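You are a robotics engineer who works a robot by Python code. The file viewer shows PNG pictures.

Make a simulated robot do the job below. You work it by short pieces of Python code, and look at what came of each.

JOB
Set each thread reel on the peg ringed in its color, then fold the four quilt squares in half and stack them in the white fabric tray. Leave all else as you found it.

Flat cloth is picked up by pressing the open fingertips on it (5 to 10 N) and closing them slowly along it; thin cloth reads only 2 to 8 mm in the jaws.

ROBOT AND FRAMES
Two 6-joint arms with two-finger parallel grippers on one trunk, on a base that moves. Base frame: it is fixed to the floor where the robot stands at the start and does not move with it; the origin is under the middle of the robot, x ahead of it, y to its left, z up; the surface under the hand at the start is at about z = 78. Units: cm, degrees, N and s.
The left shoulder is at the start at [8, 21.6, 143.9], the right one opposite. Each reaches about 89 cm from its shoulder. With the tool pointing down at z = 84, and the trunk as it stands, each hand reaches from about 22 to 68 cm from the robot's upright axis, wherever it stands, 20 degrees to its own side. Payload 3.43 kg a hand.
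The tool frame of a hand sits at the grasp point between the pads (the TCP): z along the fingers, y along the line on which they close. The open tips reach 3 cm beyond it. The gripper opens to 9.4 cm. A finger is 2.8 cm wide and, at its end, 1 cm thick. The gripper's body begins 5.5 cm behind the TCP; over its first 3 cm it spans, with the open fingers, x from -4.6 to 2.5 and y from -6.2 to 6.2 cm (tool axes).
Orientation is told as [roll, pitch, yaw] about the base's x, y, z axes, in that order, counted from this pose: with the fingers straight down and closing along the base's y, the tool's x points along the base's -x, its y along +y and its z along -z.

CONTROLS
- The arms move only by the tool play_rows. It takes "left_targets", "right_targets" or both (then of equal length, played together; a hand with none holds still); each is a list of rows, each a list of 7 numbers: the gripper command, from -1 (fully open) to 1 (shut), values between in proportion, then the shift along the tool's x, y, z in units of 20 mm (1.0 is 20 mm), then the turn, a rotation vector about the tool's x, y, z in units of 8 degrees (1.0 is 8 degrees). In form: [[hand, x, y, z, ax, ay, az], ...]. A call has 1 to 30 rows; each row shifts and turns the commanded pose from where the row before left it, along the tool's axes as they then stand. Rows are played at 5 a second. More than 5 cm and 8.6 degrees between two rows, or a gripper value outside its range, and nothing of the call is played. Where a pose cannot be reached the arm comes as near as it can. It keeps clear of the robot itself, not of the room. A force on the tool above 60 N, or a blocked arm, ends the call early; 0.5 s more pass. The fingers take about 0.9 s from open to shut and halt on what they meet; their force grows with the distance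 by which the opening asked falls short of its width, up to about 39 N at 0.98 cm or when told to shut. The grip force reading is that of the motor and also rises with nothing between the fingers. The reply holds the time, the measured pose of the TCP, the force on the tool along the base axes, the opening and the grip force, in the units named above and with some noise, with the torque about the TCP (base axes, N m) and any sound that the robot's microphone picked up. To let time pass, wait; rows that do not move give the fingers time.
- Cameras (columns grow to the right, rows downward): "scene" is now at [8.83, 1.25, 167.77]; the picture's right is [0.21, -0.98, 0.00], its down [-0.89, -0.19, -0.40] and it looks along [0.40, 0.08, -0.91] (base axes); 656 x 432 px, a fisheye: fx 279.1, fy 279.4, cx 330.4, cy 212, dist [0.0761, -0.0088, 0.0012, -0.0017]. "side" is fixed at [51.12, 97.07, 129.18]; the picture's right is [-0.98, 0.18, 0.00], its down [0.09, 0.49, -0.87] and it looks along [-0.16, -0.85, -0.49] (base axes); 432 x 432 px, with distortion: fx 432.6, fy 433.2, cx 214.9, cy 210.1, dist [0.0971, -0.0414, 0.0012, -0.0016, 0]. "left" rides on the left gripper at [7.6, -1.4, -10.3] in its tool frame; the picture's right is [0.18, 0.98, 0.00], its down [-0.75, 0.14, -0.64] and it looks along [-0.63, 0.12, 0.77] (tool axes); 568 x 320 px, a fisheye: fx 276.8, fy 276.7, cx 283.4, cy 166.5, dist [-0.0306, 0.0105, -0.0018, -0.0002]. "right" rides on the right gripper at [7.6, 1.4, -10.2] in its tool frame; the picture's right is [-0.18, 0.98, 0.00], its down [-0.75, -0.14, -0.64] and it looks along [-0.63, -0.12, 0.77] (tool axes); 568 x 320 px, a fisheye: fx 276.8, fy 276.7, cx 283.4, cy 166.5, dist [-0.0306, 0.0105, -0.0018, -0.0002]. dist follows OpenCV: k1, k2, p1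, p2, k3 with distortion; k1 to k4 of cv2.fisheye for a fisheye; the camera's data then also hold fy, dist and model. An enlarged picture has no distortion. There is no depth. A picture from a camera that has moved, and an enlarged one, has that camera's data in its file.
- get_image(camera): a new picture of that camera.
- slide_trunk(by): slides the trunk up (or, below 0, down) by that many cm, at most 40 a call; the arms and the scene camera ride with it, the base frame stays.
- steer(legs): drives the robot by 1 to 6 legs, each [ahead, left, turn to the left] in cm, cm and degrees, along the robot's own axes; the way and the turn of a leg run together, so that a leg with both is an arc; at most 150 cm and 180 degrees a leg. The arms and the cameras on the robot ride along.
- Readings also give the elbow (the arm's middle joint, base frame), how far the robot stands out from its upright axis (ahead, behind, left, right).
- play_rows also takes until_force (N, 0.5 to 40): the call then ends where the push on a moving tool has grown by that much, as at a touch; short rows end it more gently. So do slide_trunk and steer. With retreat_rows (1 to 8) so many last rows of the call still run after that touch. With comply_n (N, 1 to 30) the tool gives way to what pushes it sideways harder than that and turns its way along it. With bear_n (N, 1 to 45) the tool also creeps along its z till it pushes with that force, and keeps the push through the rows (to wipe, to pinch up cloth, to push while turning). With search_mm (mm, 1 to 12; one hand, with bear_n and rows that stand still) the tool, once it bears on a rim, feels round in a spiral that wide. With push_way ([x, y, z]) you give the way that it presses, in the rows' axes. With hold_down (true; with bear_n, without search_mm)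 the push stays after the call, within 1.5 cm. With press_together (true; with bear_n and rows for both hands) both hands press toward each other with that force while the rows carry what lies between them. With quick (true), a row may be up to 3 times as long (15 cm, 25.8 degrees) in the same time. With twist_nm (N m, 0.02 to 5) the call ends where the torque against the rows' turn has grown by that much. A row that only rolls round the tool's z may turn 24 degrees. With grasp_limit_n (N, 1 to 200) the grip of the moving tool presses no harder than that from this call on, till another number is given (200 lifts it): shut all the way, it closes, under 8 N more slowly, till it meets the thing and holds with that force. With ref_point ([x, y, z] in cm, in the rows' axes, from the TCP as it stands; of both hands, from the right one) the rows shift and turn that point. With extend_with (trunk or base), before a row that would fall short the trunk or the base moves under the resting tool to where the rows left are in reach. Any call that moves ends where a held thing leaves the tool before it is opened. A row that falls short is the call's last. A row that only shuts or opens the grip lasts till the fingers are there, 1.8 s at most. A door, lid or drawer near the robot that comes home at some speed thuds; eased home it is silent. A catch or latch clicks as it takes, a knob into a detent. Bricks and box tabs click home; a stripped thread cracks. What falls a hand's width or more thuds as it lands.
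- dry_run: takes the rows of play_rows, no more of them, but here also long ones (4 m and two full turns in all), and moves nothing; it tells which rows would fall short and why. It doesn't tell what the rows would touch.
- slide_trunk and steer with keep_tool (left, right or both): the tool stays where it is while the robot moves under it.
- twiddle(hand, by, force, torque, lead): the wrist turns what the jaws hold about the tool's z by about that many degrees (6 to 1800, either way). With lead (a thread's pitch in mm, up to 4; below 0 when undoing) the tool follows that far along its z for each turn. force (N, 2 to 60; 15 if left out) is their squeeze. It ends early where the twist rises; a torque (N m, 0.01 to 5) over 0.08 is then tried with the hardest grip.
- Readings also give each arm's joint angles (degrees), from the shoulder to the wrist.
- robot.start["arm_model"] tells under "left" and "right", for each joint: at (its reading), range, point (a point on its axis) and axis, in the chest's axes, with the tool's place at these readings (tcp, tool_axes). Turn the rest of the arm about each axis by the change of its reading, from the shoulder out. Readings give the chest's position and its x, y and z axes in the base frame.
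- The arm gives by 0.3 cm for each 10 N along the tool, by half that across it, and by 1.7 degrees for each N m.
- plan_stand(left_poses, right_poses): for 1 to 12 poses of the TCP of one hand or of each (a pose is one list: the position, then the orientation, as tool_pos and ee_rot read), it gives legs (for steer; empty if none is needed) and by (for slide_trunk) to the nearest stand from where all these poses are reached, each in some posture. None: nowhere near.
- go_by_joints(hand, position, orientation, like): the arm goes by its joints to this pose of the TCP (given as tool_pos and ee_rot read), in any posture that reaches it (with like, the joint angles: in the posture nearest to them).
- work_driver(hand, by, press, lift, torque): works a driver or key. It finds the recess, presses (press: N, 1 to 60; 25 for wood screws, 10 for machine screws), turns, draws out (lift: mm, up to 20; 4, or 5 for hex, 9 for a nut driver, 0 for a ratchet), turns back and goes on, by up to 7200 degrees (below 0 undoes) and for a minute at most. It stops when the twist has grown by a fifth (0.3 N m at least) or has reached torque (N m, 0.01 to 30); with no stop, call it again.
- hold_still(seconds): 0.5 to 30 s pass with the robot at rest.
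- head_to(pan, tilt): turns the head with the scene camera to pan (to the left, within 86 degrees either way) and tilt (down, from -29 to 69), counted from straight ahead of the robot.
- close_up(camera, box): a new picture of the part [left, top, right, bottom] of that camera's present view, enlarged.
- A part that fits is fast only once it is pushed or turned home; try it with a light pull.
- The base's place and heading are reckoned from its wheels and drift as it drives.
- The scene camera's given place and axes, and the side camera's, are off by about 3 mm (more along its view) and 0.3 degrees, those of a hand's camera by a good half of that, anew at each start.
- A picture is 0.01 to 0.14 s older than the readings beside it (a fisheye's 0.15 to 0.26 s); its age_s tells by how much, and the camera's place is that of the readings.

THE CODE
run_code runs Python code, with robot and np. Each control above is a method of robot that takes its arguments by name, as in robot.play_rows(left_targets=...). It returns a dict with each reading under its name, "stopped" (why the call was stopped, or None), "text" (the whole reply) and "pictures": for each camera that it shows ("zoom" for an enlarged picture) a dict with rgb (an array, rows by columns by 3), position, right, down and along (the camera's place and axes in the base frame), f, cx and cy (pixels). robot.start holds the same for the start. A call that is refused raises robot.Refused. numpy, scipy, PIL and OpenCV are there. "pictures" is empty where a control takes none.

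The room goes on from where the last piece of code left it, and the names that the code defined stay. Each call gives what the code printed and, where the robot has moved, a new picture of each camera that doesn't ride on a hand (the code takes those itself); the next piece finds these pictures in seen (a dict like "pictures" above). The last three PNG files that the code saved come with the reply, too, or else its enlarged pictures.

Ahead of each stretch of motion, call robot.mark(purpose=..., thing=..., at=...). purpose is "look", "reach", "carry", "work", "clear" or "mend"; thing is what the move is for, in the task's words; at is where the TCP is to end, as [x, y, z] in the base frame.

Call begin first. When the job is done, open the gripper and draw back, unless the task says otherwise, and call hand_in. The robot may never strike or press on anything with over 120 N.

Request:
begin()

```text
The code runs in /workdir/runs/start0.
time_s: 0.0
left_tool_pos: [28.8, 39.55, 97.17]
left_ee_rot: [0.0, 0.1, 0.0]
left_contact_force: [0.0, 0.0, 0.0]
left_ft_torque: [0.0, 0.0, 0.0]
left_grip_width: 9.41
left_finger_force: 0.0
left_joint angles: [40.8, -10.3, 0.0, 125.4, -0.1, -115.2, -40.9]
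left_elbow: [5.9, 19.7, 107.6]
right_tool_pos: [53.4, 2.25, 96.78]
right_ee_rot: [0.0, 0.0, 0.0]
right_contact_force: [0.0, 0.0, 0.0]
right_ft_torque: [0.0, 0.0, 0.0]
right_grip_width: 9.41
right_finger_force: 0.1
right_joint angles: [-27.7, 26.6, 0.0, 77.5, 0.0, -104.1, 27.7]
right_elbow: [25.3, -12.5, 113.2]
trunk travel left (down, up): [-77.0, 7.0]
robot x, y, heading: [0.02, 0.16, -0.1]
stands out: [58.0, 33.0, 46.0, 31.0]
chest position: [0.03, 0.01, 143.88]
chest axes: [[1.0, 0.0, -0.0002], [0.0, 1.0, -0.0001], [0.0002, 0.0001, 1.0]]
head pan, tilt: [12.0, 66.1]
at 0 s; pictures: scene, side
```

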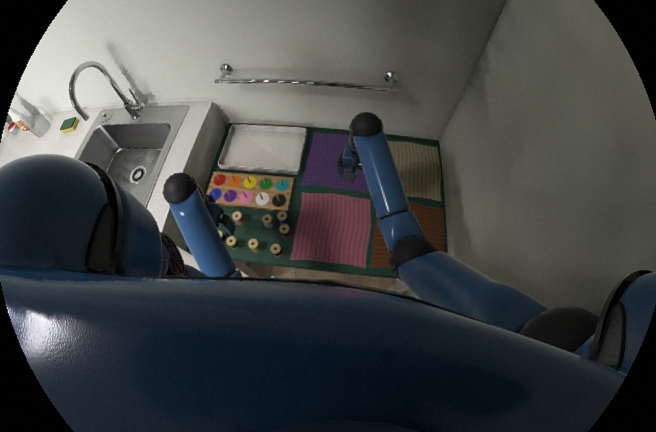

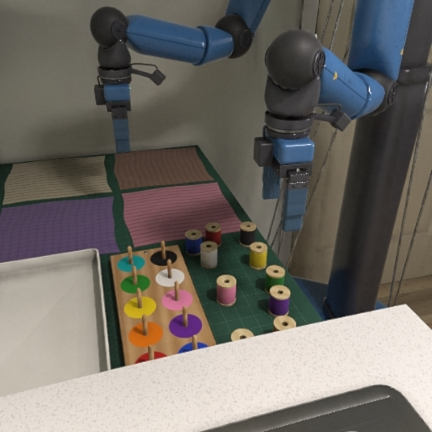

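```python
import numpy as np, cv2
from PIL import Image
print(robot.start.keys())
print({k:(v if k!='rgb' else v.shape) for k,v in robot.start['pictures']['scene'].items()})
print(robot.start['arm_model'])
def save(name, rgb, s=1):
    im=Image.fromarray(np.asarray(rgb).astype(np.uint8))
    if s!=1: im=im.resize((int(im.width*s),int(im.height*s)),Image.LANCZOS)
    im.save(name)
z1=robot.close_up(camera='scene', box=[190,160,310,270])
print(z1.keys(), z1['text'])
print({k:(v if k!='rgb' else v.shape) for k,v in z1['pictures']['zoom'].items()})
save('z1.png', z1['pictures']['zoom']['rgb'])
L0=robot.get_image(camera='left'); R0=robot.get_image(camera='right')
save('l.png',L0['pictures']['left']['rgb'],2); save('r.png',R0['pictures']['right']['rgb'],2)
print({k:(v if k!='rgb' else v.shape) for k,v in L0['pictures']['left'].items()})
```

```text
dict_keys(['stopped', 'text', 'time_s', 'left_tool_pos', 'left_ee_rot', 'left_contact_force', 'left_ft_torque', 'left_grip_width', 'left_finger_force', 'left_joint angles', 'left_elbow', 'right_tool_pos', 'right_ee_rot', 'right_contact_force', 'right_ft_torque', 'right_grip_width', 'right_finger_force', 'right_joint angles', 'right_elbow', 'trunk travel left (down, up)', 'robot x, y, heading', 'stands out', 'chest position', 'chest axes', 'head pan, tilt', 'pictures', 'arm_model'])
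{'position': array([  8.83,   1.25, 167.77]), 'right': array([ 0.2086, -0.978 ,  0.    ]), 'down': array([-0.8944, -0.1908, -0.4045]), 'along': array([ 0.3956,  0.0843, -0.9145]), 'f': 279.1, 'cx': 330.4, 'cy': 212.0, 'fy': 279.4, 'dist': array([ 0.0761, -0.0088,  0.0012, -0.0017]), 'model': 'fisheye', 'age_s': 0.226, 'rgb': (432, 656, 3)}
{'left': {'at': [40.79, -10.26, 0.0, 125.37, -0.1, -115.19, -40.86], 'range': [[-107.0, 107.0], [-66.0, 124.0], [0.0, 0.0], [2.0, 147.0], [-164.0, 164.0], [-115.0, 115.0], [-172.0, 172.0]], 'point': [[7.97, 21.55, 10.21], [7.97, 21.55, 0.02], [6.51, 20.29, -10.68], [5.85, 19.72, -36.3], [14.01, 26.76, -35.34], [28.81, 39.53, -26.17], [28.8, 39.53, -33.17]], 'axis': [[-0.0002, -0.0001, 1.0], [0.6533, -0.7571, 0.0001], [0.0, 0.0, 0.0], [0.6533, -0.7571, 0.0001], [-0.6855, -0.5915, -0.4245], [0.6539, -0.7566, -0.0015], [0.0019, -0.0003, 1.0]], 'slides': [False, False, False, False, False, False, False], 'tcp': [28.77, 39.53, -46.67], 'tool_axes': [[-1.0, 0.0005, 0.0019], [0.0005, 1.0, 0.0003], [-0.0019, 0.0003, -1.0]]}, 'right': {'at': [-27.69, 26.64, 0.0, 77.46, -0.03, -104.13, 27.7], 'range': [[-107.0, 107.0], [-66.0, 124.0], [0.0, 0.0], [2.0, 147.0], [-164.0, 164.0], [-115.0, 115.0], [-172.0, 172.0]], 'point': [[7.97, -21.57, 10.21], [7.97, -21.57, 0.02], [12.29, -19.31, -9.7], [25.3, -12.48, -30.71], [34.82, -7.48, -31.82], [53.37, 2.25, -26.56], [53.37, 2.25, -33.56]], 'axis': [[0.0002, 0.0001, -1.0], [0.4648, -0.8854, 0.0], [0.0, 0.0, 0.0], [0.4648, -0.8854, 0.0], [0.8587, 0.4507, 0.2438], [0.4647, -0.8855, 0.0005], [-0.0001, -0.0006, -1.0]], 'slides': [False, False, False, False, False, False, False], 'tcp': [53.36, 2.24, -47.06], 'tool_axes': [[-1.0, 0.0002, 0.0001], [0.0002, 1.0, -0.0006], [-0.0001, -0.0006, -1.0]]}}
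dict_keys(['stopped', 'text', '4.98 times; it has an f, cx and cy of its own', 'pictures']) 4.98 times; it has an f, cx and cy of its own
{'position': array([  8.83,   1.25, 167.77]), 'right': array([ 0.2086, -0.978 ,  0.    ]), 'down': array([-0.8944, -0.1908, -0.4045]), 'along': array([ 0.3956,  0.0843, -0.9145]), 'f': 1389.1, 'cx': 757.6, 'cy': 311.1, 'age_s': 0.226, 'rgb': (656, 656, 3)}
{'position': array([ 21.14,  38.19, 107.37]), 'right': array([-1.836e-01,  9.830e-01,  8.000e-04]), 'down': array([0.7551, 0.1406, 0.6404]), 'along': array([ 0.6293,  0.1182, -0.768 ]), 'f': 276.8, 'cx': 283.4, 'cy': 166.5, 'fy': 276.7, 'dist': array([-0.0306,  0.0105, -0.0018, -0.0002]), 'model': 'fisheye', 'age_s': 0.196, 'rgb': (320, 568, 3)}
at 0 s; pictures: z1.png, l.png, r.png
```

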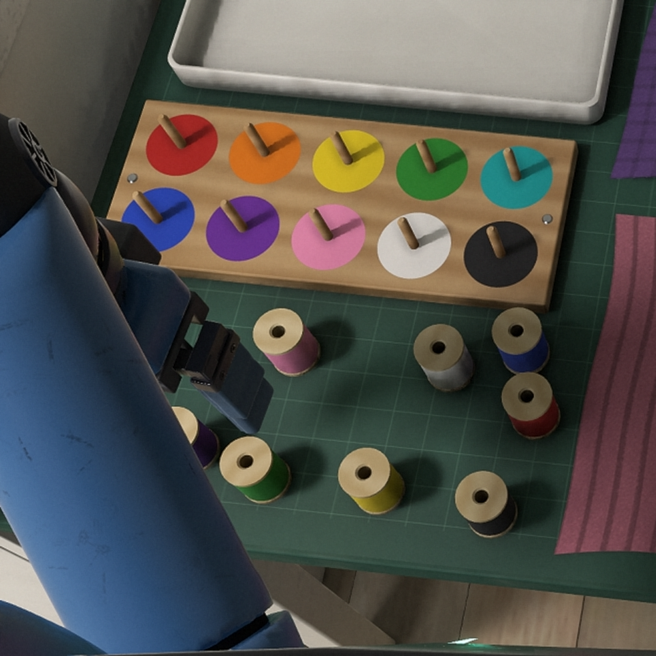

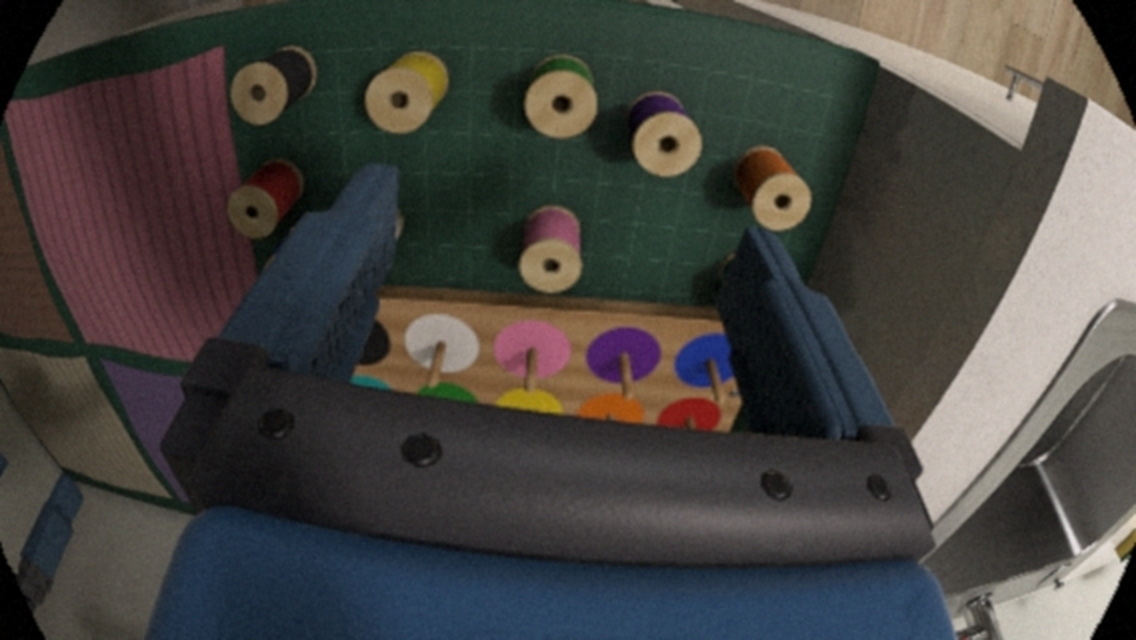

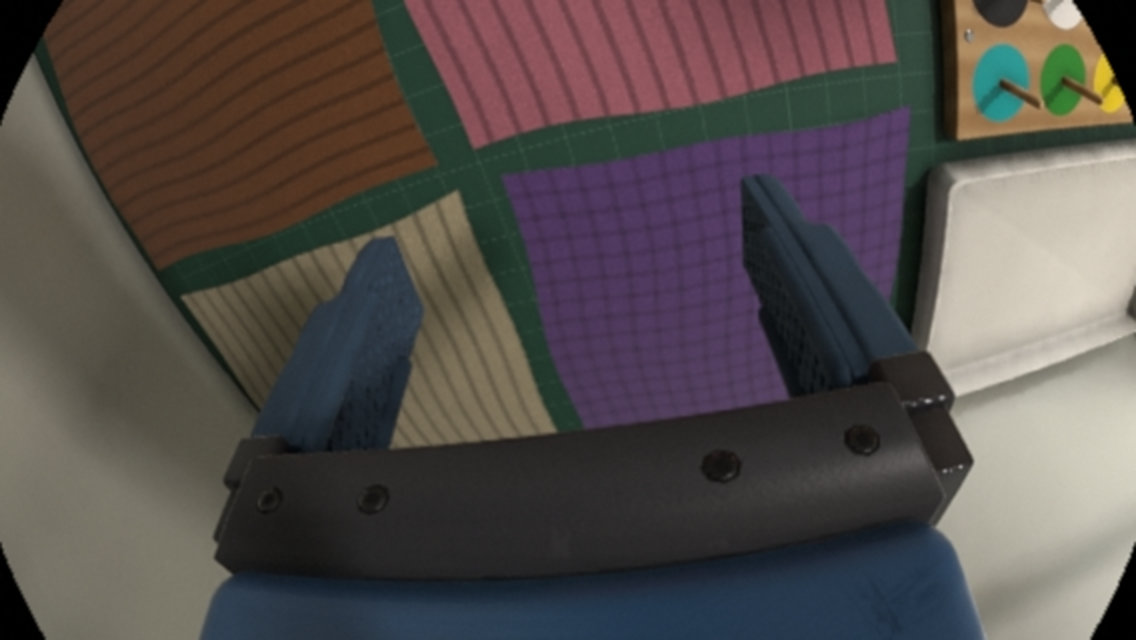

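```python
def ray(p,u,v):
    f=p['f']; fy=p.get('fy',f)
    x=(u-p['cx'])/f; y=(v-p['cy'])/fy
    if 'dist' in p and p.get('dist') is not None:
        K=np.eye(3); pts=np.array([[[x,y]]],float)
        if p.get('model')=='fisheye':
            k=p['dist']; td=np.hypot(x,y); t=td
            for _ in range(20):
                t-= (t*(1+k[0]*t**2+k[1]*t**4+k[2]*t**6+k[3]*t**8)-td)/(1+3*k[0]*t**2+5*k[1]*t**4+7*k[2]*t**6+9*k[3]*t**8)
            s=np.sin(t)/max(td,1e-9)
            d=x*s*p['right']+y*s*p['down']+np.cos(t)*p['along']
            return np.array(p['position'],float), d/np.linalg.norm(d)
        x,y=cv2.undistortPoints(pts,K,np.array(p['dist'],float))[0,0]
    d=x*p['right']+y*p['down']+p['along']
    return np.array(p['position'],float), d/np.linalg.norm(d)
def onz(p,u,v,z):
    o,d=ray(p,u,v); return o+d*(z-o[2])/d[2]
def proj(p,P):
    q=np.asarray(P,float)-p['position']; X,Y,Z=q@p['right'],q@p['down'],q@p['along']
    f=p['f']; fy=p.get('fy',f)
    if p.get('dist') is not None:
        k=p['dist']
        if p.get('model')=='fisheye':
            r=np.hypot(X,Y); t=np.arctan2(r,Z); td=t*(1+k[0]*t**2+k[1]*t**4+k[2]*t**6+k[3]*t**8)
            return np.array([p['cx']+f*td*X/r,p['cy']+fy*td*Y/r])
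        x,y=X/Z,Y/Z; r2=x*x+y*y; c=1+k[0]*r2+k[1]*r2*r2+k[4]*r2**3
        return np.array([p['cx']+f*(x*c+2*k[2]*x*y+k[3]*(r2+2*x*x)),p['cy']+fy*(y*c+k[2]*(r2+2*y*y)+2*k[3]*x*y)])
    return np.array([p['cx']+f*X/Z,p['cy']+fy*Y/Z])
def tri(*obs):
    A=np.zeros((3,3)); b=np.zeros(3); rs=[]
    for p,u,v in obs:
        o,d=ray(p,u,v); M=np.eye(3)-np.outer(d,d); A+=M; b+=M@o; rs.append((o,M))
    P=np.linalg.solve(A,b)
    return P,[round(float(np.linalg.norm(M@(P-o))),2) for o,M in rs]
def zoom(cam,box,name=None):
    p=robot.close_up(camera=cam,box=box)['pictures']['zoom']
    if name: save(name,p['rgb'])
    return p
np.set_printoptions(precision=2,suppress=True)
Z1=z1['pictures']['zoom']; PL0=L0['pictures']['left']; PR0=R0['pictures']['right']
Zs=zoom('side',[105,205,315,385],'a.png')
Zc=zoom('scene',[280,110,470,290],'b.png')
Zt=zoom('scene',[195,95,325,215],'c.png')
for p in (Zs,Zc,Zt): print(p['rgb'].shape,p['f'])
```

```text
(432, 432, 3) 895.0
(656, 656, 3) 880.8
(656, 656, 3) 1249.6
at 0 s; pictures: a.png, b.png, c.png
```

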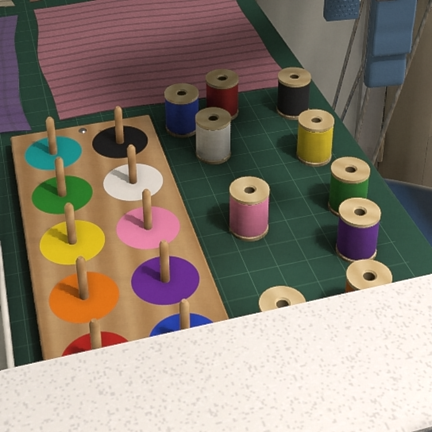

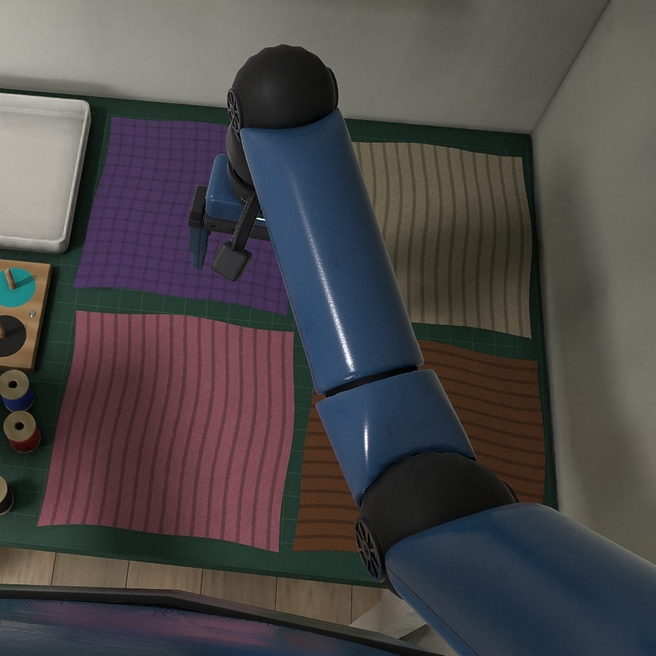

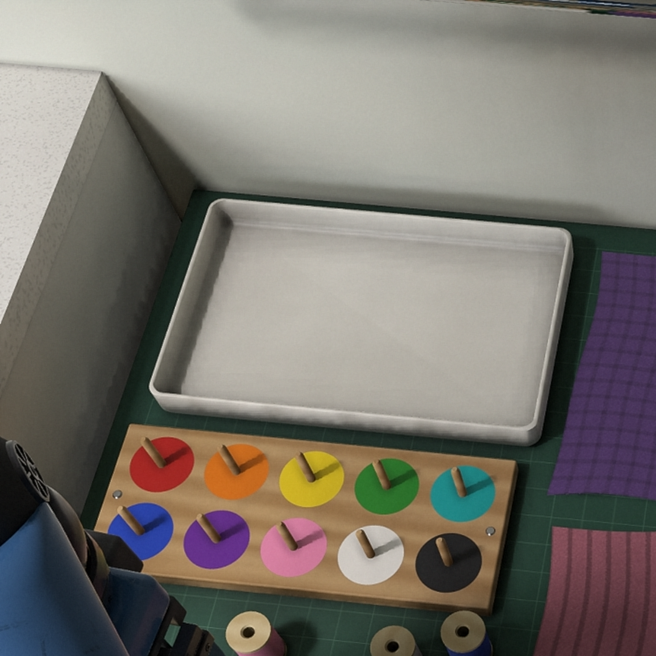

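```python
obs={
'pink':[(Z1,278,331),(Zs,250,188),(PL0,551/2,265/2)],
'white':[(Z1,438,347),(Zs,213,117)],
'blue':[(Z1,516,330),(Zs,181,93)],
'red':[(Z1,526,397),(Zs,222,77),(PL0,251/2,211/2)],
'black':[(Z1,481,496),(Zs,294,76),(PL0,258/2,93/2)],
'yellow':[(Z1,364,472),(Zs,316,120),(PL0,399/2,100/2)],
'green':[(Z1,245,461),(Zs,350,168),(PL0,562/2,103/2)],
'purple':[(Zs,360,211),(PL0,668/2,144/2)],
'orange':[(Zs,369,276),(PL0,782/2,202/2)],
}
for k,o in obs.items(): print(k,tri(*o))
print('teal',onz(Zs,282,303,82.5))
pg={'red':[(Z1,181,144)],'orange':[(Z1,264,152),(Zs,84,296)],'yellow':[(Z1,348,160),(Zs,72,241)],'green':[(Z1,432,168),(Zs,62,194)],'teal':[(Z1,516,176),(Zs,53,152),(PR0,1001/2,83/2)],
'blue':[(Z1,158,219),(PL0,711/2,360/2)],'purple':[(Z1,243,228),(Zs,165,280),(PL0,624/2,355/2)],'pink':[(Z1,328,237),(Zs,148,227),(PL0,533/2,349/2)],'white':[(Z1,414,245),(Zs,133,182),(PL0,442/2,343/2)],'black':[(Z1,500,254),(Zs,120,141)]}
for k,o in pg.items():
    if len(o)>1: print('ring',k,tri(*o))
print('tip', tri((Z1,509,151),(Zs,50,119),(PR0,1037/2,103/2)), tri((Z1,403,220),(Zs,131,147)), tri((Z1,317,212),(Zs,147,191)))
print('cloth corner', tri((Zc,76,312),(PR0,895/2,62/2)), tri((Zc,293,332),(PR0,475/2,148/2)), tri((Zc,75,288),(PR0,909/2,107/2)), tri((Zc,39,526),(PL0,223/2,46/2)))
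Zl=zoom('left',[100,0,420,180],'a.png')
Zs2=zoom('side',[170,210,305,345],'b.png')
Zs3=zoom('side',[0,130,260,290],'c.png')
```

```text
pink (array([37.87, 40.23, 81.96]), [0.13, 0.54, 0.45])
white (array([39.22, 29.35, 82.13]), [0.34, 0.34])
blue (array([41.53, 24.64, 82.05]), [0.35, 0.35])
red (array([36.88, 22.53, 81.9 ]), [0.28, 0.6, 0.44])
black (array([29.73, 23.55, 81.88]), [0.21, 0.59, 0.49])
yellow (array([29.69, 31.41, 81.86]), [0.17, 0.55, 0.46])
green (array([28.78, 39.14, 82.01]), [0.13, 0.63, 0.52])
purple (array([29.77, 44.52, 81.94]), [0.51, 0.51])
orange (array([31.38, 51.52, 81.93]), [0.49, 0.49])
teal [38.85 53.19 82.5 ]
ring orange (array([52.2 , 47.26, 79.65]), [0.32, 0.32])
ring yellow (array([52.85, 41.05, 79.64]), [0.32, 0.32])
ring green (array([53.48, 34.87, 79.6 ]), [0.3, 0.3])
ring teal (array([53.95, 28.79, 79.78]), [0.23, 0.45, 0.27])
ring blue (array([45.62, 53.58, 78.24]), [0.02, 0.02])
ring purple (array([45.89, 46.66, 79.28]), [0.15, 0.54, 0.42])
ring pink (array([46.49, 40.44, 79.29]), [0.19, 0.55, 0.41])
ring white (array([47.16, 34.22, 79.24]), [0.22, 0.52, 0.39])
ring black (array([47.86, 28.05, 79.6 ]), [0.35, 0.35])
tip (array([53.91, 28.7 , 83.39]), [0.21, 0.41, 0.26]) (array([47.29, 34.18, 83.27]), [0.28, 0.28]) (array([46.63, 40.19, 83.18]), [0.23, 0.23])
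cloth corner (array([52.89, 21.22, 78.38]), [0.19, 0.19]) (array([55.87, -3.56, 77.25]), [0.08, 0.08]) (array([55.46, 21.89, 79.2 ]), [0.16, 0.16]) (array([27.73, 18.78, 77.73]), [0.23, 0.23])
at 0 s; pictures: a.png, b.png, c.png
```

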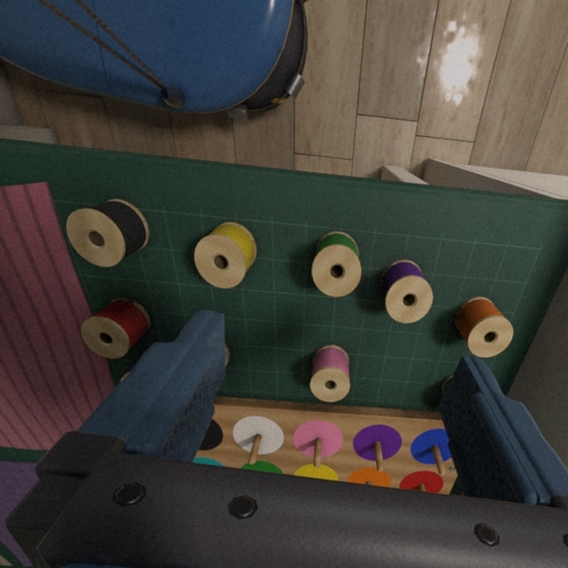

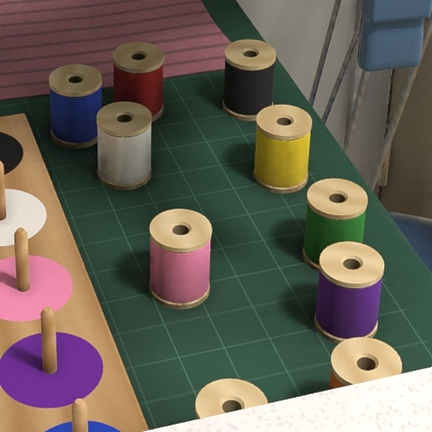

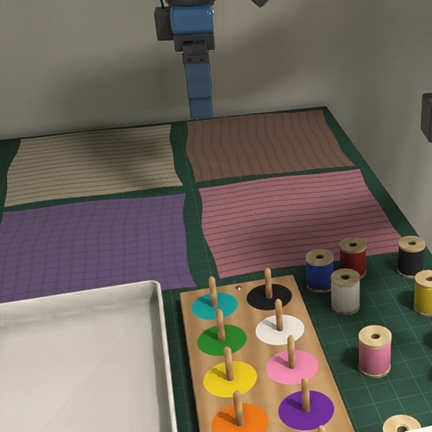

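```python
S0=robot.start['pictures']['scene']; D0=robot.start['pictures']['side']
def planeline(p,a,b):
    o,d1=ray(p,*a); _,d2=ray(p,*b); n=np.cross(d1,d2); return o,n/np.linalg.norm(n)
o,n=planeline(Zs,(0,371),(431,274))
for pp,uv in [(Zt,(102,72)),(Zt,(0,322)),(PL0,(1085/2,98/2)),(PL0,(915/2,445/2))]:
    o2,d=ray(pp,*uv); t=((o-o2)@n)/(d@n); print('counter edge',o2+t*d)
print('table corners',onz(Zt,197,189,78),onz(Zc,531,134,78),onz(PL0,878/2,60/2,78),onz(Zc,0,546,78),onz(Zc,390,585,78),onz(Zc,560,500,78))
print('tray rim',[onz(Zt,u,v,81) for u,v in [(213,198),(574,228),(540,430),(148,390)]])
print('tray corner',tri((Zt,538,428),(Zs3,158,283)), tri((Zt,537,430),(PR0,937/2,166/2)))
print('pink',[onz(Zc,u,v,78.2) for u,v in [(76,312),(293,332),(279,551),(39,526)]])
print('purple',[onz(Zc,u,v,78.2) for u,v in [(112,117),(75,288),(287,313)]])
print('beige',[onz(Zc,u,v,78.2) for u,v in [(522,156),(531,337)]],onz(PR0,458/2,190/2,78.2))
print('brown',[onz(Zc,u,v,78.2) for u,v in [(541,360),(294,550)]],onz(PR0,437/2,165/2,78.2))
print('rail',onz(S0,225,80,110),onz(S0,390,90,110))
Zp=zoom('scene',[200,160,300,215],'a.png')
Zp2=zoom('side',[105,230,225,350],'b.png')
Zr=zoom('scene',[205,40,415,110],'c.png')
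```

```text
counter edge [80.13 65.52 91.07]
counter edge [54.72 63.01 91.14]
counter edge [18.33 59.24 91.04]
counter edge [38.81 61.56 91.31]
table corners [80.38 62.15 78.  ] [ 89.53 -28.8   78.  ] [21.8  56.57 78.  ] [25.06 22.09 78.  ] [ 29.45 -17.43  78.  ] [ 41.95 -33.89  78.  ]
tray rim [array([77.31, 58.35, 81.  ]), array([80.73, 26.09, 81.  ]), array([59.98, 23.76, 81.  ]), array([56.97, 56.35, 81.  ])]
tray corner (array([60.58, 24.11, 80.44]), [0.11, 0.11]) (array([59.54, 23.94, 80.57]), [0.56, 0.56])
pink [array([52.8 , 21.16, 78.2 ]), array([55.45, -3.56, 78.2 ]), array([30.46, -5.94, 78.2 ]), array([27.86, 18.69, 78.2 ])]
purple [array([80.93, 23.65, 78.2 ]), array([55.82, 22.06, 78.2 ]), array([57.71, -2.52, 78.2 ])]
beige [array([ 85.67, -27.79,  78.2 ]), array([ 60.45, -30.01,  78.2 ])] [57.81 -4.92 78.2 ]
brown [array([ 57.78, -31.23,  78.2 ]), array([30.88, -7.42, 78.2 ])] [55.99 -5.67 78.2 ]
rail [ 72.6   49.96 110.  ] [ 77.18  -2.69 110.  ]
at 0 s; pictures: a.png, b.png, c.png
```

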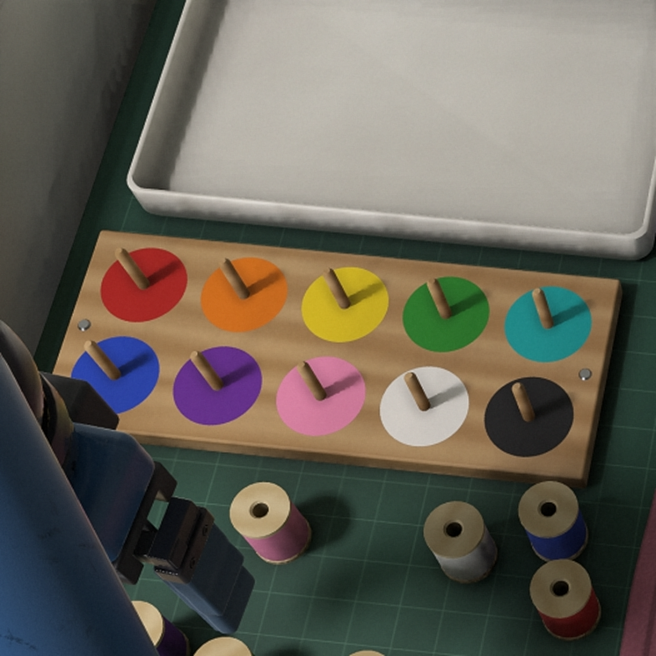

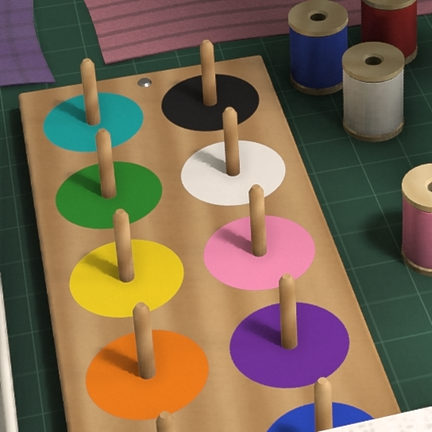

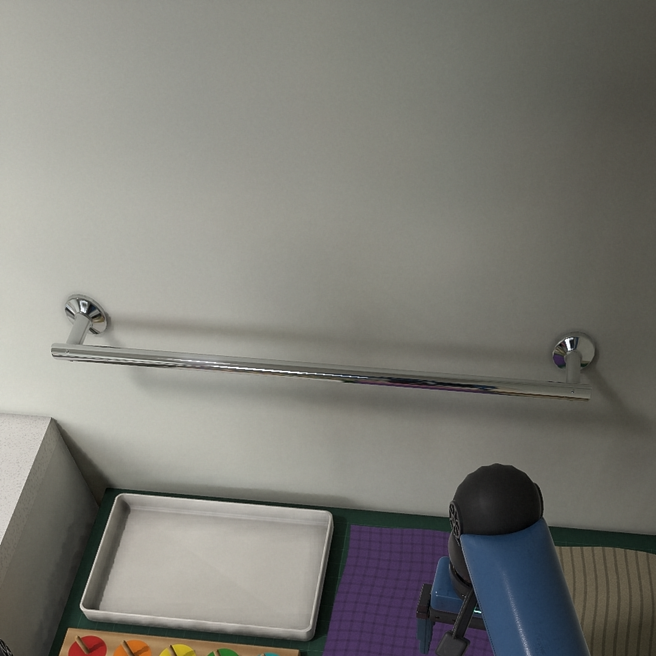

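```python
from scipy.spatial.transform import Rotation as Rot
from scipy.optimize import least_squares
from scipy import ndimage as ndi
def projN(p,P):
    q=np.asarray(P,float)-p['position']; X,Y,Z=q@p['right'],q@p['down'],q@p['along']
    f=p['f']; fy=p.get('fy',f)
    if p.get('dist') is not None:
        k=p['dist']
        if p.get('model')=='fisheye':
            r=np.hypot(X,Y)+1e-12; t=np.arctan2(r,Z); td=t*(1+k[0]*t**2+k[1]*t**4+k[2]*t**6+k[3]*t**8)
            return p['cx']+f*td*X/r,p['cy']+fy*td*Y/r
        x,y=X/Z,Y/Z; r2=x*x+y*y; c=1+k[0]*r2+k[1]*r2*r2+k[4]*r2**3
        return p['cx']+f*(x*c+2*k[2]*x*y+k[3]*(r2+2*x*x)),p['cy']+fy*(y*c+k[2]*(r2+2*y*y)+2*k[3]*x*y)
    return p['cx']+f*X/Z,p['cy']+fy*Y/Z
def samp(p,P):
    u,v=projN(p,P)
    return cv2.remap(np.asarray(p['rgb'],np.float32),u.astype(np.float32),v.astype(np.float32),cv2.INTER_LINEAR)
def warp(p,c,half,n=200):
    a=np.linspace(half,-half,n); X,Y=np.meshgrid(a,a,indexing='ij')
    return samp(p,np.stack([c[0]+X,c[1]+Y,np.full_like(X,c[2])],-1))
def fitc(p,c,r,w=0.45,iters=3):
    c=np.array(c,float); th=np.linspace(0,2*np.pi,120,endpoint=False)
    for it in range(iters):
        ww=w if it==0 else min(w,0.22)
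        rr=np.arange(max(r-ww,0.02),r+ww,0.01)
        P=np.stack([c[0]+np.outer(np.cos(th),rr),c[1]+np.outer(np.sin(th),rr),np.full((len(th),len(rr)),c[2])],-1)
        I=samp(p,P); G=np.linalg.norm(ndi.gaussian_filter1d(I,3,axis=1,order=1,mode='nearest'),axis=2)
        j=G.argmax(1); E=P[np.arange(len(th)),j,:2]
        best=None; rng=np.random.default_rng(0)
        for _ in range(200):
            s=E[rng.choice(len(E),3,replace=False)]
            try: sol=np.linalg.solve(np.c_[2*s,np.ones(3)],(s**2).sum(1))
            except Exception: continue
            cc=sol[:2]; R=np.sqrt(sol[2]+cc@cc)
            if abs(R-r)>0.15*r+0.03: continue
            m=np.abs(np.linalg.norm(E-cc,axis=1)-R)<0.035
            if best is None or m.sum()>best.sum(): best=m
        if best is None: return c,r,0
        s=E[best]; sol=np.linalg.lstsq(np.c_[2*s,np.ones(len(s))],(s**2).sum(1),rcond=None)[0]
        c[:2]=sol[:2]; r=np.sqrt(sol[2]+sol[:2]@sol[:2])
    return c,r,best.mean()
def tile(p,c,r,half=3.2,n=130):
    I=np.clip(warp(p,c,half,n),0,255).astype(np.uint8).copy()
    cv2.circle(I,(int((n-1)/2*16),int((n-1)/2*16)),int(r/half*(n-1)/2*16),(255,0,255),1,cv2.LINE_AA,4); return I
def sheet(ts,name,w=8):
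    ts=list(ts)
    while len(ts)%w: ts.append(np.zeros_like(ts[0]))
    save(name,np.vstack([np.hstack(ts[i:i+w]) for i in range(0,len(ts),w)]))
def zoom_at(cam,p,P,half):
    u,v=proj(p,P); H,W=p['rgb'].shape[:2]
    u=np.clip(u,half,W-half); v=np.clip(v,half,H-half)
    return zoom(cam,[int(u-half),int(v-half),int(u+half),int(v+half)])
reel={k:tri(*o)[0] for k,o in obs.items()}; reel['teal']=np.array([38.8,53.3,82.0])
ring={k:tri(*o)[0] for k,o in pg.items() if len(o)>1}; ring['red']=np.array([51.55,53.5,79.5]); ring['blue']=np.array([45.25,52.9,79.5])
OBS=[]; ts=[]
for k,o in obs.items():
    for p,u,v in o:
        cam='scene' if p is Z1 else 'side' if p is Zs else 'left'
        base={'scene':S0,'side':D0,'left':PL0}[cam]
        c0=onz(p,u,v,82.0); zp=zoom_at(cam,base,c0,{'scene':50,'side':36,'left':45}[cam])
        c,r,q=fitc(zp,c0,1.65); c2,r2,q2=fitc(zp,c,0.45,0.2)
        print(k,cam,c,round(r,3),round(q,2),'hole',c2[:2],round(r2,3),round(q2,2)); ts.append(tile(zp,c,r,2.4))
        OBS.append(dict(kind='reel',k=k,cam=cam,p=zp,c=c,r=r,q=q,ch=c2,rh=r2,qh=q2,pose=(robot.start['left_tool_pos'],robot.start['left_ee_rot'])))
sheet(ts,'a.png'); ts=[]
for k,o in pg.items():
    for p,u,v in o:
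        cam='scene' if p is Z1 else 'side' if p is Zs else 'left' if p is PL0 else 'right'
        base={'scene':S0,'side':D0,'left':PL0,'right':PR0}[cam]
        c0=onz(p,u,v,79.4); zp=zoom_at(cam,base,c0,{'scene':50,'side':36,'left':45,'right':45}[cam])
        c,r,q=fitc(zp,c0,2.55)
        print(k,cam,c,round(r,3),round(q,2)); ts.append(tile(zp,c,r))
        OBS.append(dict(kind='ring',k=k,cam=cam,p=zp,c=c,r=r,q=q,pose=(robot.start['left_tool_pos'],robot.start['left_ee_rot'])))
sheet(ts,'b.png')
```

```text
pink scene [37.83 40.39 82.  ] 1.66 0.98 hole [37.77 40.33] 0.442 0.92
pink side [38.36 39.88 82.  ] 1.663 0.92 hole [38.39 40.04] 0.436 0.92
pink left [37.5  40.39 82.  ] 1.665 0.84 hole [37.41 40.37] 0.446 0.9
white scene [38.96 29.52 82.  ] 1.661 0.81 hole [38.92 29.47] 0.436 1.0
white side [39.51 28.96 82.  ] 1.661 0.9 hole [39.53 29.14] 0.429 1.0
blue scene [41.18 24.74 82.  ] 1.691 0.78 hole [41.18 24.72] 0.438 1.0
blue side [41.78 24.17 82.  ] 1.662 0.85 hole [41.8  24.35] 0.426 0.98
red scene [36.8  22.75 82.  ] 1.69 0.88 hole [36.8  22.74] 0.439 1.0
red side [37.41 22.22 82.  ] 1.657 0.96 hole [37.44 22.4 ] 0.421 0.98
red left [36.48 22.67 82.  ] 1.674 0.66 hole [36.4  22.76] 0.445 1.0
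black scene [29.65 23.75 82.  ] 1.68 0.93 hole [29.65 23.74] 0.438 0.92
black side [30.22 23.23 82.  ] 1.655 0.92 hole [30.28 23.4 ] 0.416 0.9
black left [29.23 23.76 82.  ] 1.743 0.68 hole [29.2  23.76] 0.455 0.98
yellow scene [29.62 31.56 82.  ] 1.657 0.97 hole [29.58 31.52] 0.439 0.93
yellow side [30.16 31.07 82.  ] 1.662 0.9 hole [30.21 31.23] 0.428 0.94
yellow left [29.2  31.58 82.  ] 1.704 0.81 hole [29.19 31.58] 0.444 1.0
green scene [28.76 39.29 82.  ] 1.663 0.98 hole [28.73 39.23] 0.44 0.83
green side [29.29 38.78 82.  ] 1.66 0.93 hole [29.35 38.94] 0.434 0.93
green left [28.36 39.3  82.  ] 1.676 1.0 hole [28.35 39.29] 0.443 0.93
purple side [30.23 44.23 82.  ] 1.661 0.92 hole [30.28 44.38] 0.438 0.93
purple left [29.35 44.75 82.  ] 1.666 0.91 hole [29.31 44.72] 0.442 0.94
orange side [31.8  51.21 82.  ] 1.655 0.76 hole [31.85 51.35] 0.444 0.91
orange left [30.96 51.75 82.  ] 1.663 0.91 hole [30.91 51.68] 0.442 0.95
red scene [51.34 53.6  79.4 ] 2.597 0.97
orange scene [51.95 47.39 79.4 ] 2.603 0.97
orange side [52.5  46.88 79.4 ] 2.609 0.93
yellow scene [52.58 41.19 79.4 ] 2.607 0.98
yellow side [53.14 40.65 79.4 ] 2.615 0.92
green scene [53.2  35.01 79.4 ] 2.599 0.97
green side [53.77 34.44 79.4 ] 2.609 0.91
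teal scene [53.83 28.8  79.4 ] 2.605 0.98
teal side [54.41 28.19 79.4 ] 2.611 0.93
teal right [53.81 29.35 79.4 ] 2.624 0.96
blue scene [45.11 52.94 79.4 ] 2.6 0.71
blue left [44.82 52.94 79.4 ] 2.61 0.69
purple scene [45.74 46.75 79.4 ] 2.608 0.97
purple side [46.29 46.25 79.4 ] 2.613 0.94
purple left [45.43 46.73 79.4 ] 2.611 0.96
pink scene [46.38 40.58 79.4 ] 2.61 0.98
pink side [46.92 40.03 79.4 ] 2.619 0.93
pink left [46.05 40.51 79.4 ] 2.621 0.96
white scene [47.   34.39 79.4 ] 2.609 0.99
white side [47.55 33.83 79.4 ] 2.619 0.92
white left [46.66 34.3  79.4 ] 2.619 0.97
black scene [47.61 28.16 79.4 ] 2.612 1.0
black side [48.18 27.59 79.4 ] 2.619 0.92
at 0 s; pictures: a.png, b.png
```

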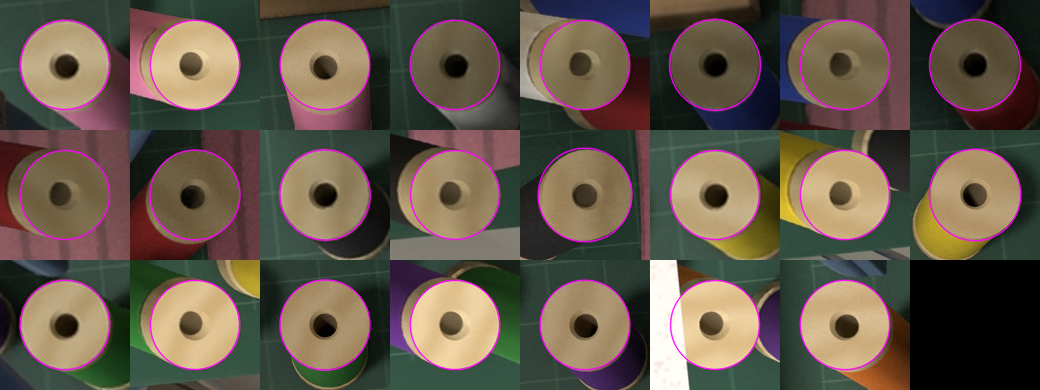

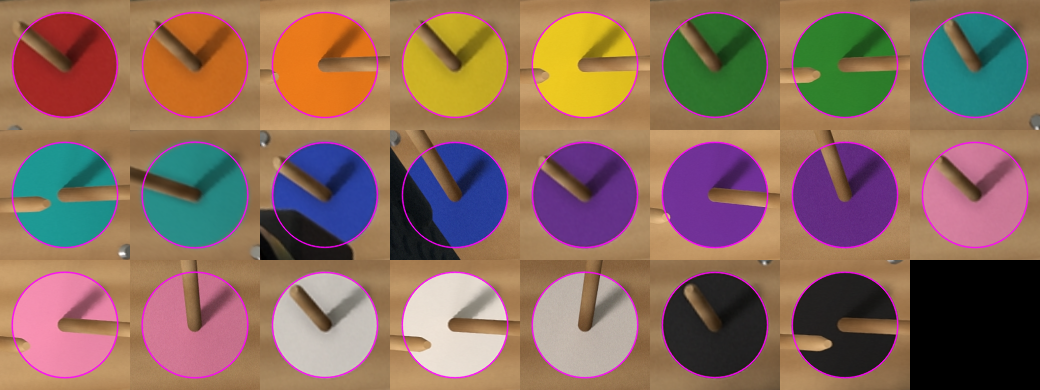

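```python
COL=['red','orange','yellow','green','teal','blue','purple','pink','white','black']
CAMS=['scene','side','left','right']
def Rc(p): return np.stack([p['right'],p['down'],p['along']],1)
def ba(extra=None,verbose=True):
    def unpack(x):
        E={c:x[6*i:6*i+6] for i,c in enumerate(CAMS)}
        zr,zg,Rr,Rg=x[24:28]
        re={k:np.r_[x[28+2*i:30+2*i],zr] for i,k in enumerate(COL)}
        ri={k:np.r_[x[48+2*i:50+2*i],zg] for i,k in enumerate(COL)}
        return E,re,ri,Rr,Rg
    def res(x):
        E,re,ri,Rr,Rg=unpack(x); out=[]
        for c in CAMS:
            s=0.3 if c in('scene','side') else 0.17
            out+=list(E[c][:3]/np.array([s,s,s*1.5]))+list(E[c][3:]/np.radians(s))
        for o in OBS:
            if o['q']<0.78: continue
            R=Rc(o['p']); e=E[o['cam']]; pos=o['p']['position']+R@e[:3]
            d=R@Rot.from_rotvec(e[3:]).apply(np.linalg.solve(R,o['c']-o['p']['position']))
            P=(re if o['kind']=='reel' else ri)[o['k']]
            t=(P[2]-pos[2])/d[2]; q=pos+t*d
            out+=list((q-P)[:2]/0.035)+[(o['r']*t-(Rr if o['kind']=='reel' else Rg))/(0.02 if o['kind']=='reel' else 0.01)]
        for k in COL: out+=list((re[k]-reel[k])[:2]/3)+list((ri[k]-ring[k])[:2]/3)
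        if extra: out+=extra(E,re,ri,Rr,Rg)
        return np.array(out)
    x0=np.r_[np.zeros(24),82,79.4,1.66,2.6,np.concatenate([reel[k][:2] for k in COL]),np.concatenate([ring[k][:2] for k in COL])]
    s=least_squares(res,x0,loss='soft_l1'); E,re,ri,Rr,Rg=unpack(s.x)
    sd=np.sqrt(np.diag(np.linalg.pinv(s.jac.T@s.jac)))
    if verbose:
        for c in CAMS: print(c,E[c][:3],np.degrees(E[c][3:]))
        print('z reel, ring, radii',s.x[24:28],sd[24:28],'rms',np.sqrt(np.mean(s.fun**2)))
        for k in COL: print(k,re[k],ri[k])
        print('sd',sd[28:30],sd[48:50])
    return E,re,ri
E,RE,RI=ba()
def corr(p,cam):
    q=dict(p); R=Rc(p); e=E[cam]; q['position']=p['position']+R@e[:3]; R2=R@Rot.from_rotvec(e[3:]).as_matrix()
    q['right'],q['down'],q['along']=R2.T; return q
print('teal reel',onz(corr(Zs2,'side'),232,405,RE['red'][2]))
R0m=np.diag([-1.,1,-1])
def Rm(rpy): return Rot.from_euler('xyz',rpy,degrees=True).as_matrix()@R0m
def rpy(R): return Rot.from_matrix(R@R0m).as_euler('xyz',degrees=True)
ST=dict(robot.start)
def pose(h): return np.array(ST[h+'_tool_pos'],float),Rm(ST[h+'_ee_rot'])
def torows(p0,R0,seq):
    rows=[]; p,R=p0,R0
    for (q,Q,g) in seq:
        rows.append([float(g)]+list(R.T@(q-p)/2.0)+list(np.degrees(Rot.from_matrix(R.T@Q).as_rotvec())/8.0)); p,R=q,Q
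    return [[float(x) for x in r] for r in rows]
p0,R0=pose('left')
seq=[]
for k in COL:
    seq+=[(np.r_[RE[k][:2],82.3],Rm([0,0,6]),-1),(np.r_[RE[k][:2],89.5],Rm([0,0,6]),-1),(np.r_[RI[k][:2],83.8],Rm([0,0,6]),-1)]
try:
    print(robot.dry_run(left_targets=torows(p0,R0,seq[:15]))['text']);print(robot.dry_run(left_targets=torows(p0,R0,seq[15:]))['text'])
except Exception as e: print(e)
```

```text
scene [-0.11  0.04  0.09] [-0.02 -0.07  0.15]
side [ 0.27  0.08 -0.12] [ 0.02  0.37 -0.04]
left [-0.01  0.29  0.17] [-0.08  0.12 -0.03]
right [-0.14 -0.05 -0.04] [ 0.02 -0.04 -0.05]
z reel, ring, radii [82.27 79.7   1.66  2.6 ] [0.23 0.24 0.01 0.01] rms 0.3612106965996012
red [36.66 22.91 82.27] [51.2  53.63 79.7 ]
orange [31.22 51.76 82.27] [51.79 47.43 79.7 ]
yellow [29.5  31.72 82.27] [52.4  41.24 79.7 ]
green [28.67 39.4  82.27] [53.   35.08 79.7 ]
teal [38.8  53.3  82.27] [53.6  28.89 79.7 ]
blue [41.03 24.87 82.27] [45.25 52.9  79.7 ]
purple [29.63 44.81 82.27] [45.61 46.81 79.7 ]
pink [37.72 40.48 82.27] [46.22 40.64 79.7 ]
white [38.81 29.63 82.27] [46.82 34.47 79.7 ]
black [29.52 23.92 82.27] [47.41 28.28 79.7 ]
sd [0.17 0.15] [0.19 0.18]
teal reel [38.09 53.25 82.27]
every row is in reach
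every row is in reach
at 0 s; pictures: scene, side
```

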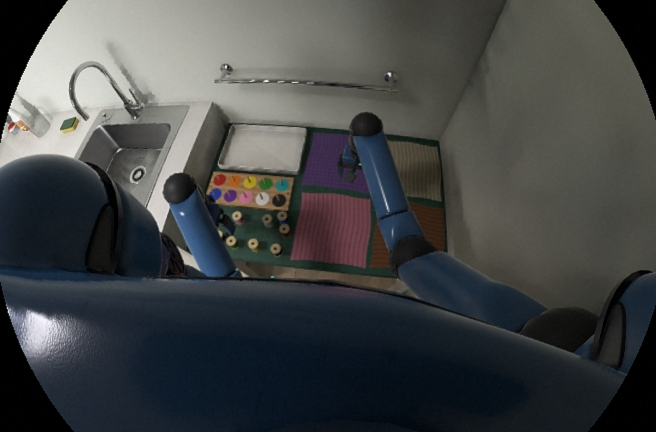

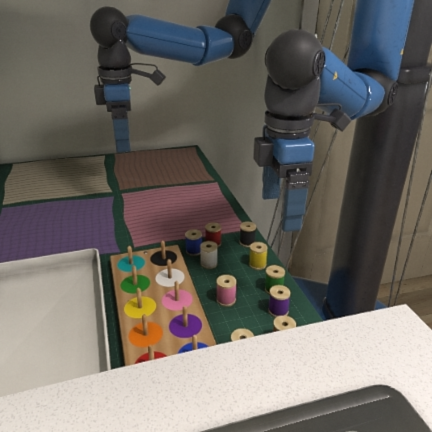

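```python
from scipy.spatial.transform import Slerp
GR={'left':-1.0,'right':-1.0}
def gw(w): return float(np.clip(1-2*w/9.4,-1,1))
def upd(r):
    for k,v in r.items():
        if k not in('pictures',): ST[k]=v
    return r
def path(h,wps,v=3.6,rad=3.0,n=None,ease=True,start=None,rotmax=7.0):
    """wps: list of (pos, R or None, grip or None); rounded corners, eased ends"""
    p,R=pose(h) if start is None else start[:2]; g=GR[h] if start is None else start[2]
    P=[np.array(p,float)];Rs=[R];G=[g]
    for w in wps:
        P.append(np.array(w[0],float)); Rs.append(Rs[-1] if len(w)<2 or w[1] is None else w[1]); G.append(G[-1] if len(w)<3 or w[2] is None else w[2])
    m=len(P)-1
    L=[max(np.linalg.norm(P[i+1]-P[i]),1e-6) for i in range(m)]
    T=np.linspace(0,m,m*200+1); pts=np.array([np.interp(T,range(m+1),[q[j] for q in P]) for j in range(3)]).T
    for i in range(1,m):
        r=min(rad,0.5*L[i-1],0.5*L[i]); a,b=r/L[i-1],r/L[i]
        A=P[i]+(P[i-1]-P[i])*a; B=P[i]+(P[i+1]-P[i])*b
        msk=(T>=i-a)&(T<=i+b); t=T[msk]; s=np.where(t<i,0.5*(t-(i-a))/a,0.5+0.5*(t-i)/b)[:,None]
        pts[msk]=(1-s)**2*A+2*s*(1-s)*P[i]+s**2*B
    sl=Slerp(range(m+1),Rot.from_matrix(np.array(Rs))); RR=sl(T)
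    dang=np.degrees((RR[:-1].inv()*RR[1:]).magnitude())
    ds=np.maximum(np.linalg.norm(np.diff(pts,axis=0),axis=1)/v,dang/rotmax)+1e-9; S=np.r_[0,np.cumsum(ds)]
    if n is None: n=max(1,int(np.ceil(S[-1]+(1.0 if ease else 0))))
    w=np.ones(n)
    if ease and n>=3: w[0]=0.55; w[-1]=0.45
    t=np.interp(np.cumsum(w)/w.sum()*S[-1],S,T); t[-1]=m
    return [(np.array([np.interp(x,T,pts[:,j]) for j in range(3)]),sl(min(x,m)).as_matrix(),float(np.interp(x,range(m+1),G))) for x in t]
def show(r,hs):
    s='t=%.1f stop=%s'%(r['time_s'],r['stopped'])
    for h in hs: s+=' | %s p=%s rpy=%s F=%s w=%.2f gf=%.1f'%(h[0],np.array(r[h+'_tool_pos']),np.array(r[h+'_ee_rot']),np.array(r[h+'_contact_force']),r[h+'_grip_width'],r[h+'_finger_force'])
    print(s)
    for ln in r['text'].split('\n'):
        if any(x in ln.lower() for x in('sound','short','heard','thud','click')): print('   !',ln)
def play(left=None,right=None,dry=False,**kw):
    a={}; hs=[]
    for h,s in(('left',left),('right',right)):
        if s is not None: a[h+'_targets']=torows(*pose(h),s); hs.append(h)
    if dry: return robot.dry_run(**a)['text']
    r=upd(robot.play_rows(**a,**kw))
    for h,s in(('left',left),('right',right)):
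        if s is not None: GR[h]=s[-1][2]
    show(r,hs); return r
def grip(h,g,**kw):
    r=upd(robot.play_rows(**{h+'_targets':[[g,0,0,0,0,0,0]]},**kw)); GR[h]=g; show(r,[h]); return r
def Y(a): return Rm([0,0,a])
RE['teal']=np.array([38.09,53.25,82.27]); reel['teal']=RE['teal'].copy()
robot.mark(purpose='reach',thing='pink thread reel',at=[37.7,40.5,82.6])
r=play(left=path('left',[([37.72,40.48,89.0],Y(6),gw(5.6))]))
print(r['text'])
PL=robot.get_image(camera='left')['pictures']['left']; save('a.png',PL['rgb'],2)
```

```text
t=1.5 stop=None | l p=[37.76 40.5  88.99] rpy=[0.1 0.1 5.8] F=[-0.2  0.9 -1.2] w=5.56 gf=0.1
time_s: 1.5
left_tool_pos: [37.76, 40.5, 88.99]
left_ee_rot: [0.1, 0.1, 5.8]
left_contact_force: [-0.2, 0.9, -1.2]
left_ft_torque: [-0.1, 0.17, -0.05]
left_grip_width: 5.56
left_finger_force: 0.1
left_joint angles: [32.4, -0.6, 0.0, 100.6, -0.2, -100.1, -26.6]
left_elbow: [10.8, 23.4, 107.6]
right_tool_pos: [53.42, 2.26, 96.74]
right_ee_rot: [-0.1, 0.0, 0.0]
right_contact_force: [-0.1, 0.5, -0.2]
right_ft_torque: [-0.09, -0.01, 0.0]
right_grip_width: 9.41
right_finger_force: 0.0
right_joint angles: [-27.7, 26.7, 0.0, 77.4, 0.0, -104.1, 27.7]
right_elbow: [25.3, -12.5, 113.2]
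left joints allow a turn about the tool's z of: [140.0, -190.0]
trunk travel left (down, up): [-77.0, 7.0]
robot x, y, heading: [0.02, 0.16, -0.1]
stands out: [59.0, 33.0, 46.0, 31.0]
chest position: [0.03, 0.01, 143.88]
chest axes: [[1.0, 0.0, -0.0002], [0.0, 1.0, -0.0001], [0.0002, 0.0001, 1.0]]
head pan, tilt: [12.0, 66.1]
at 2 s; pictures: scene, side, a.png
```

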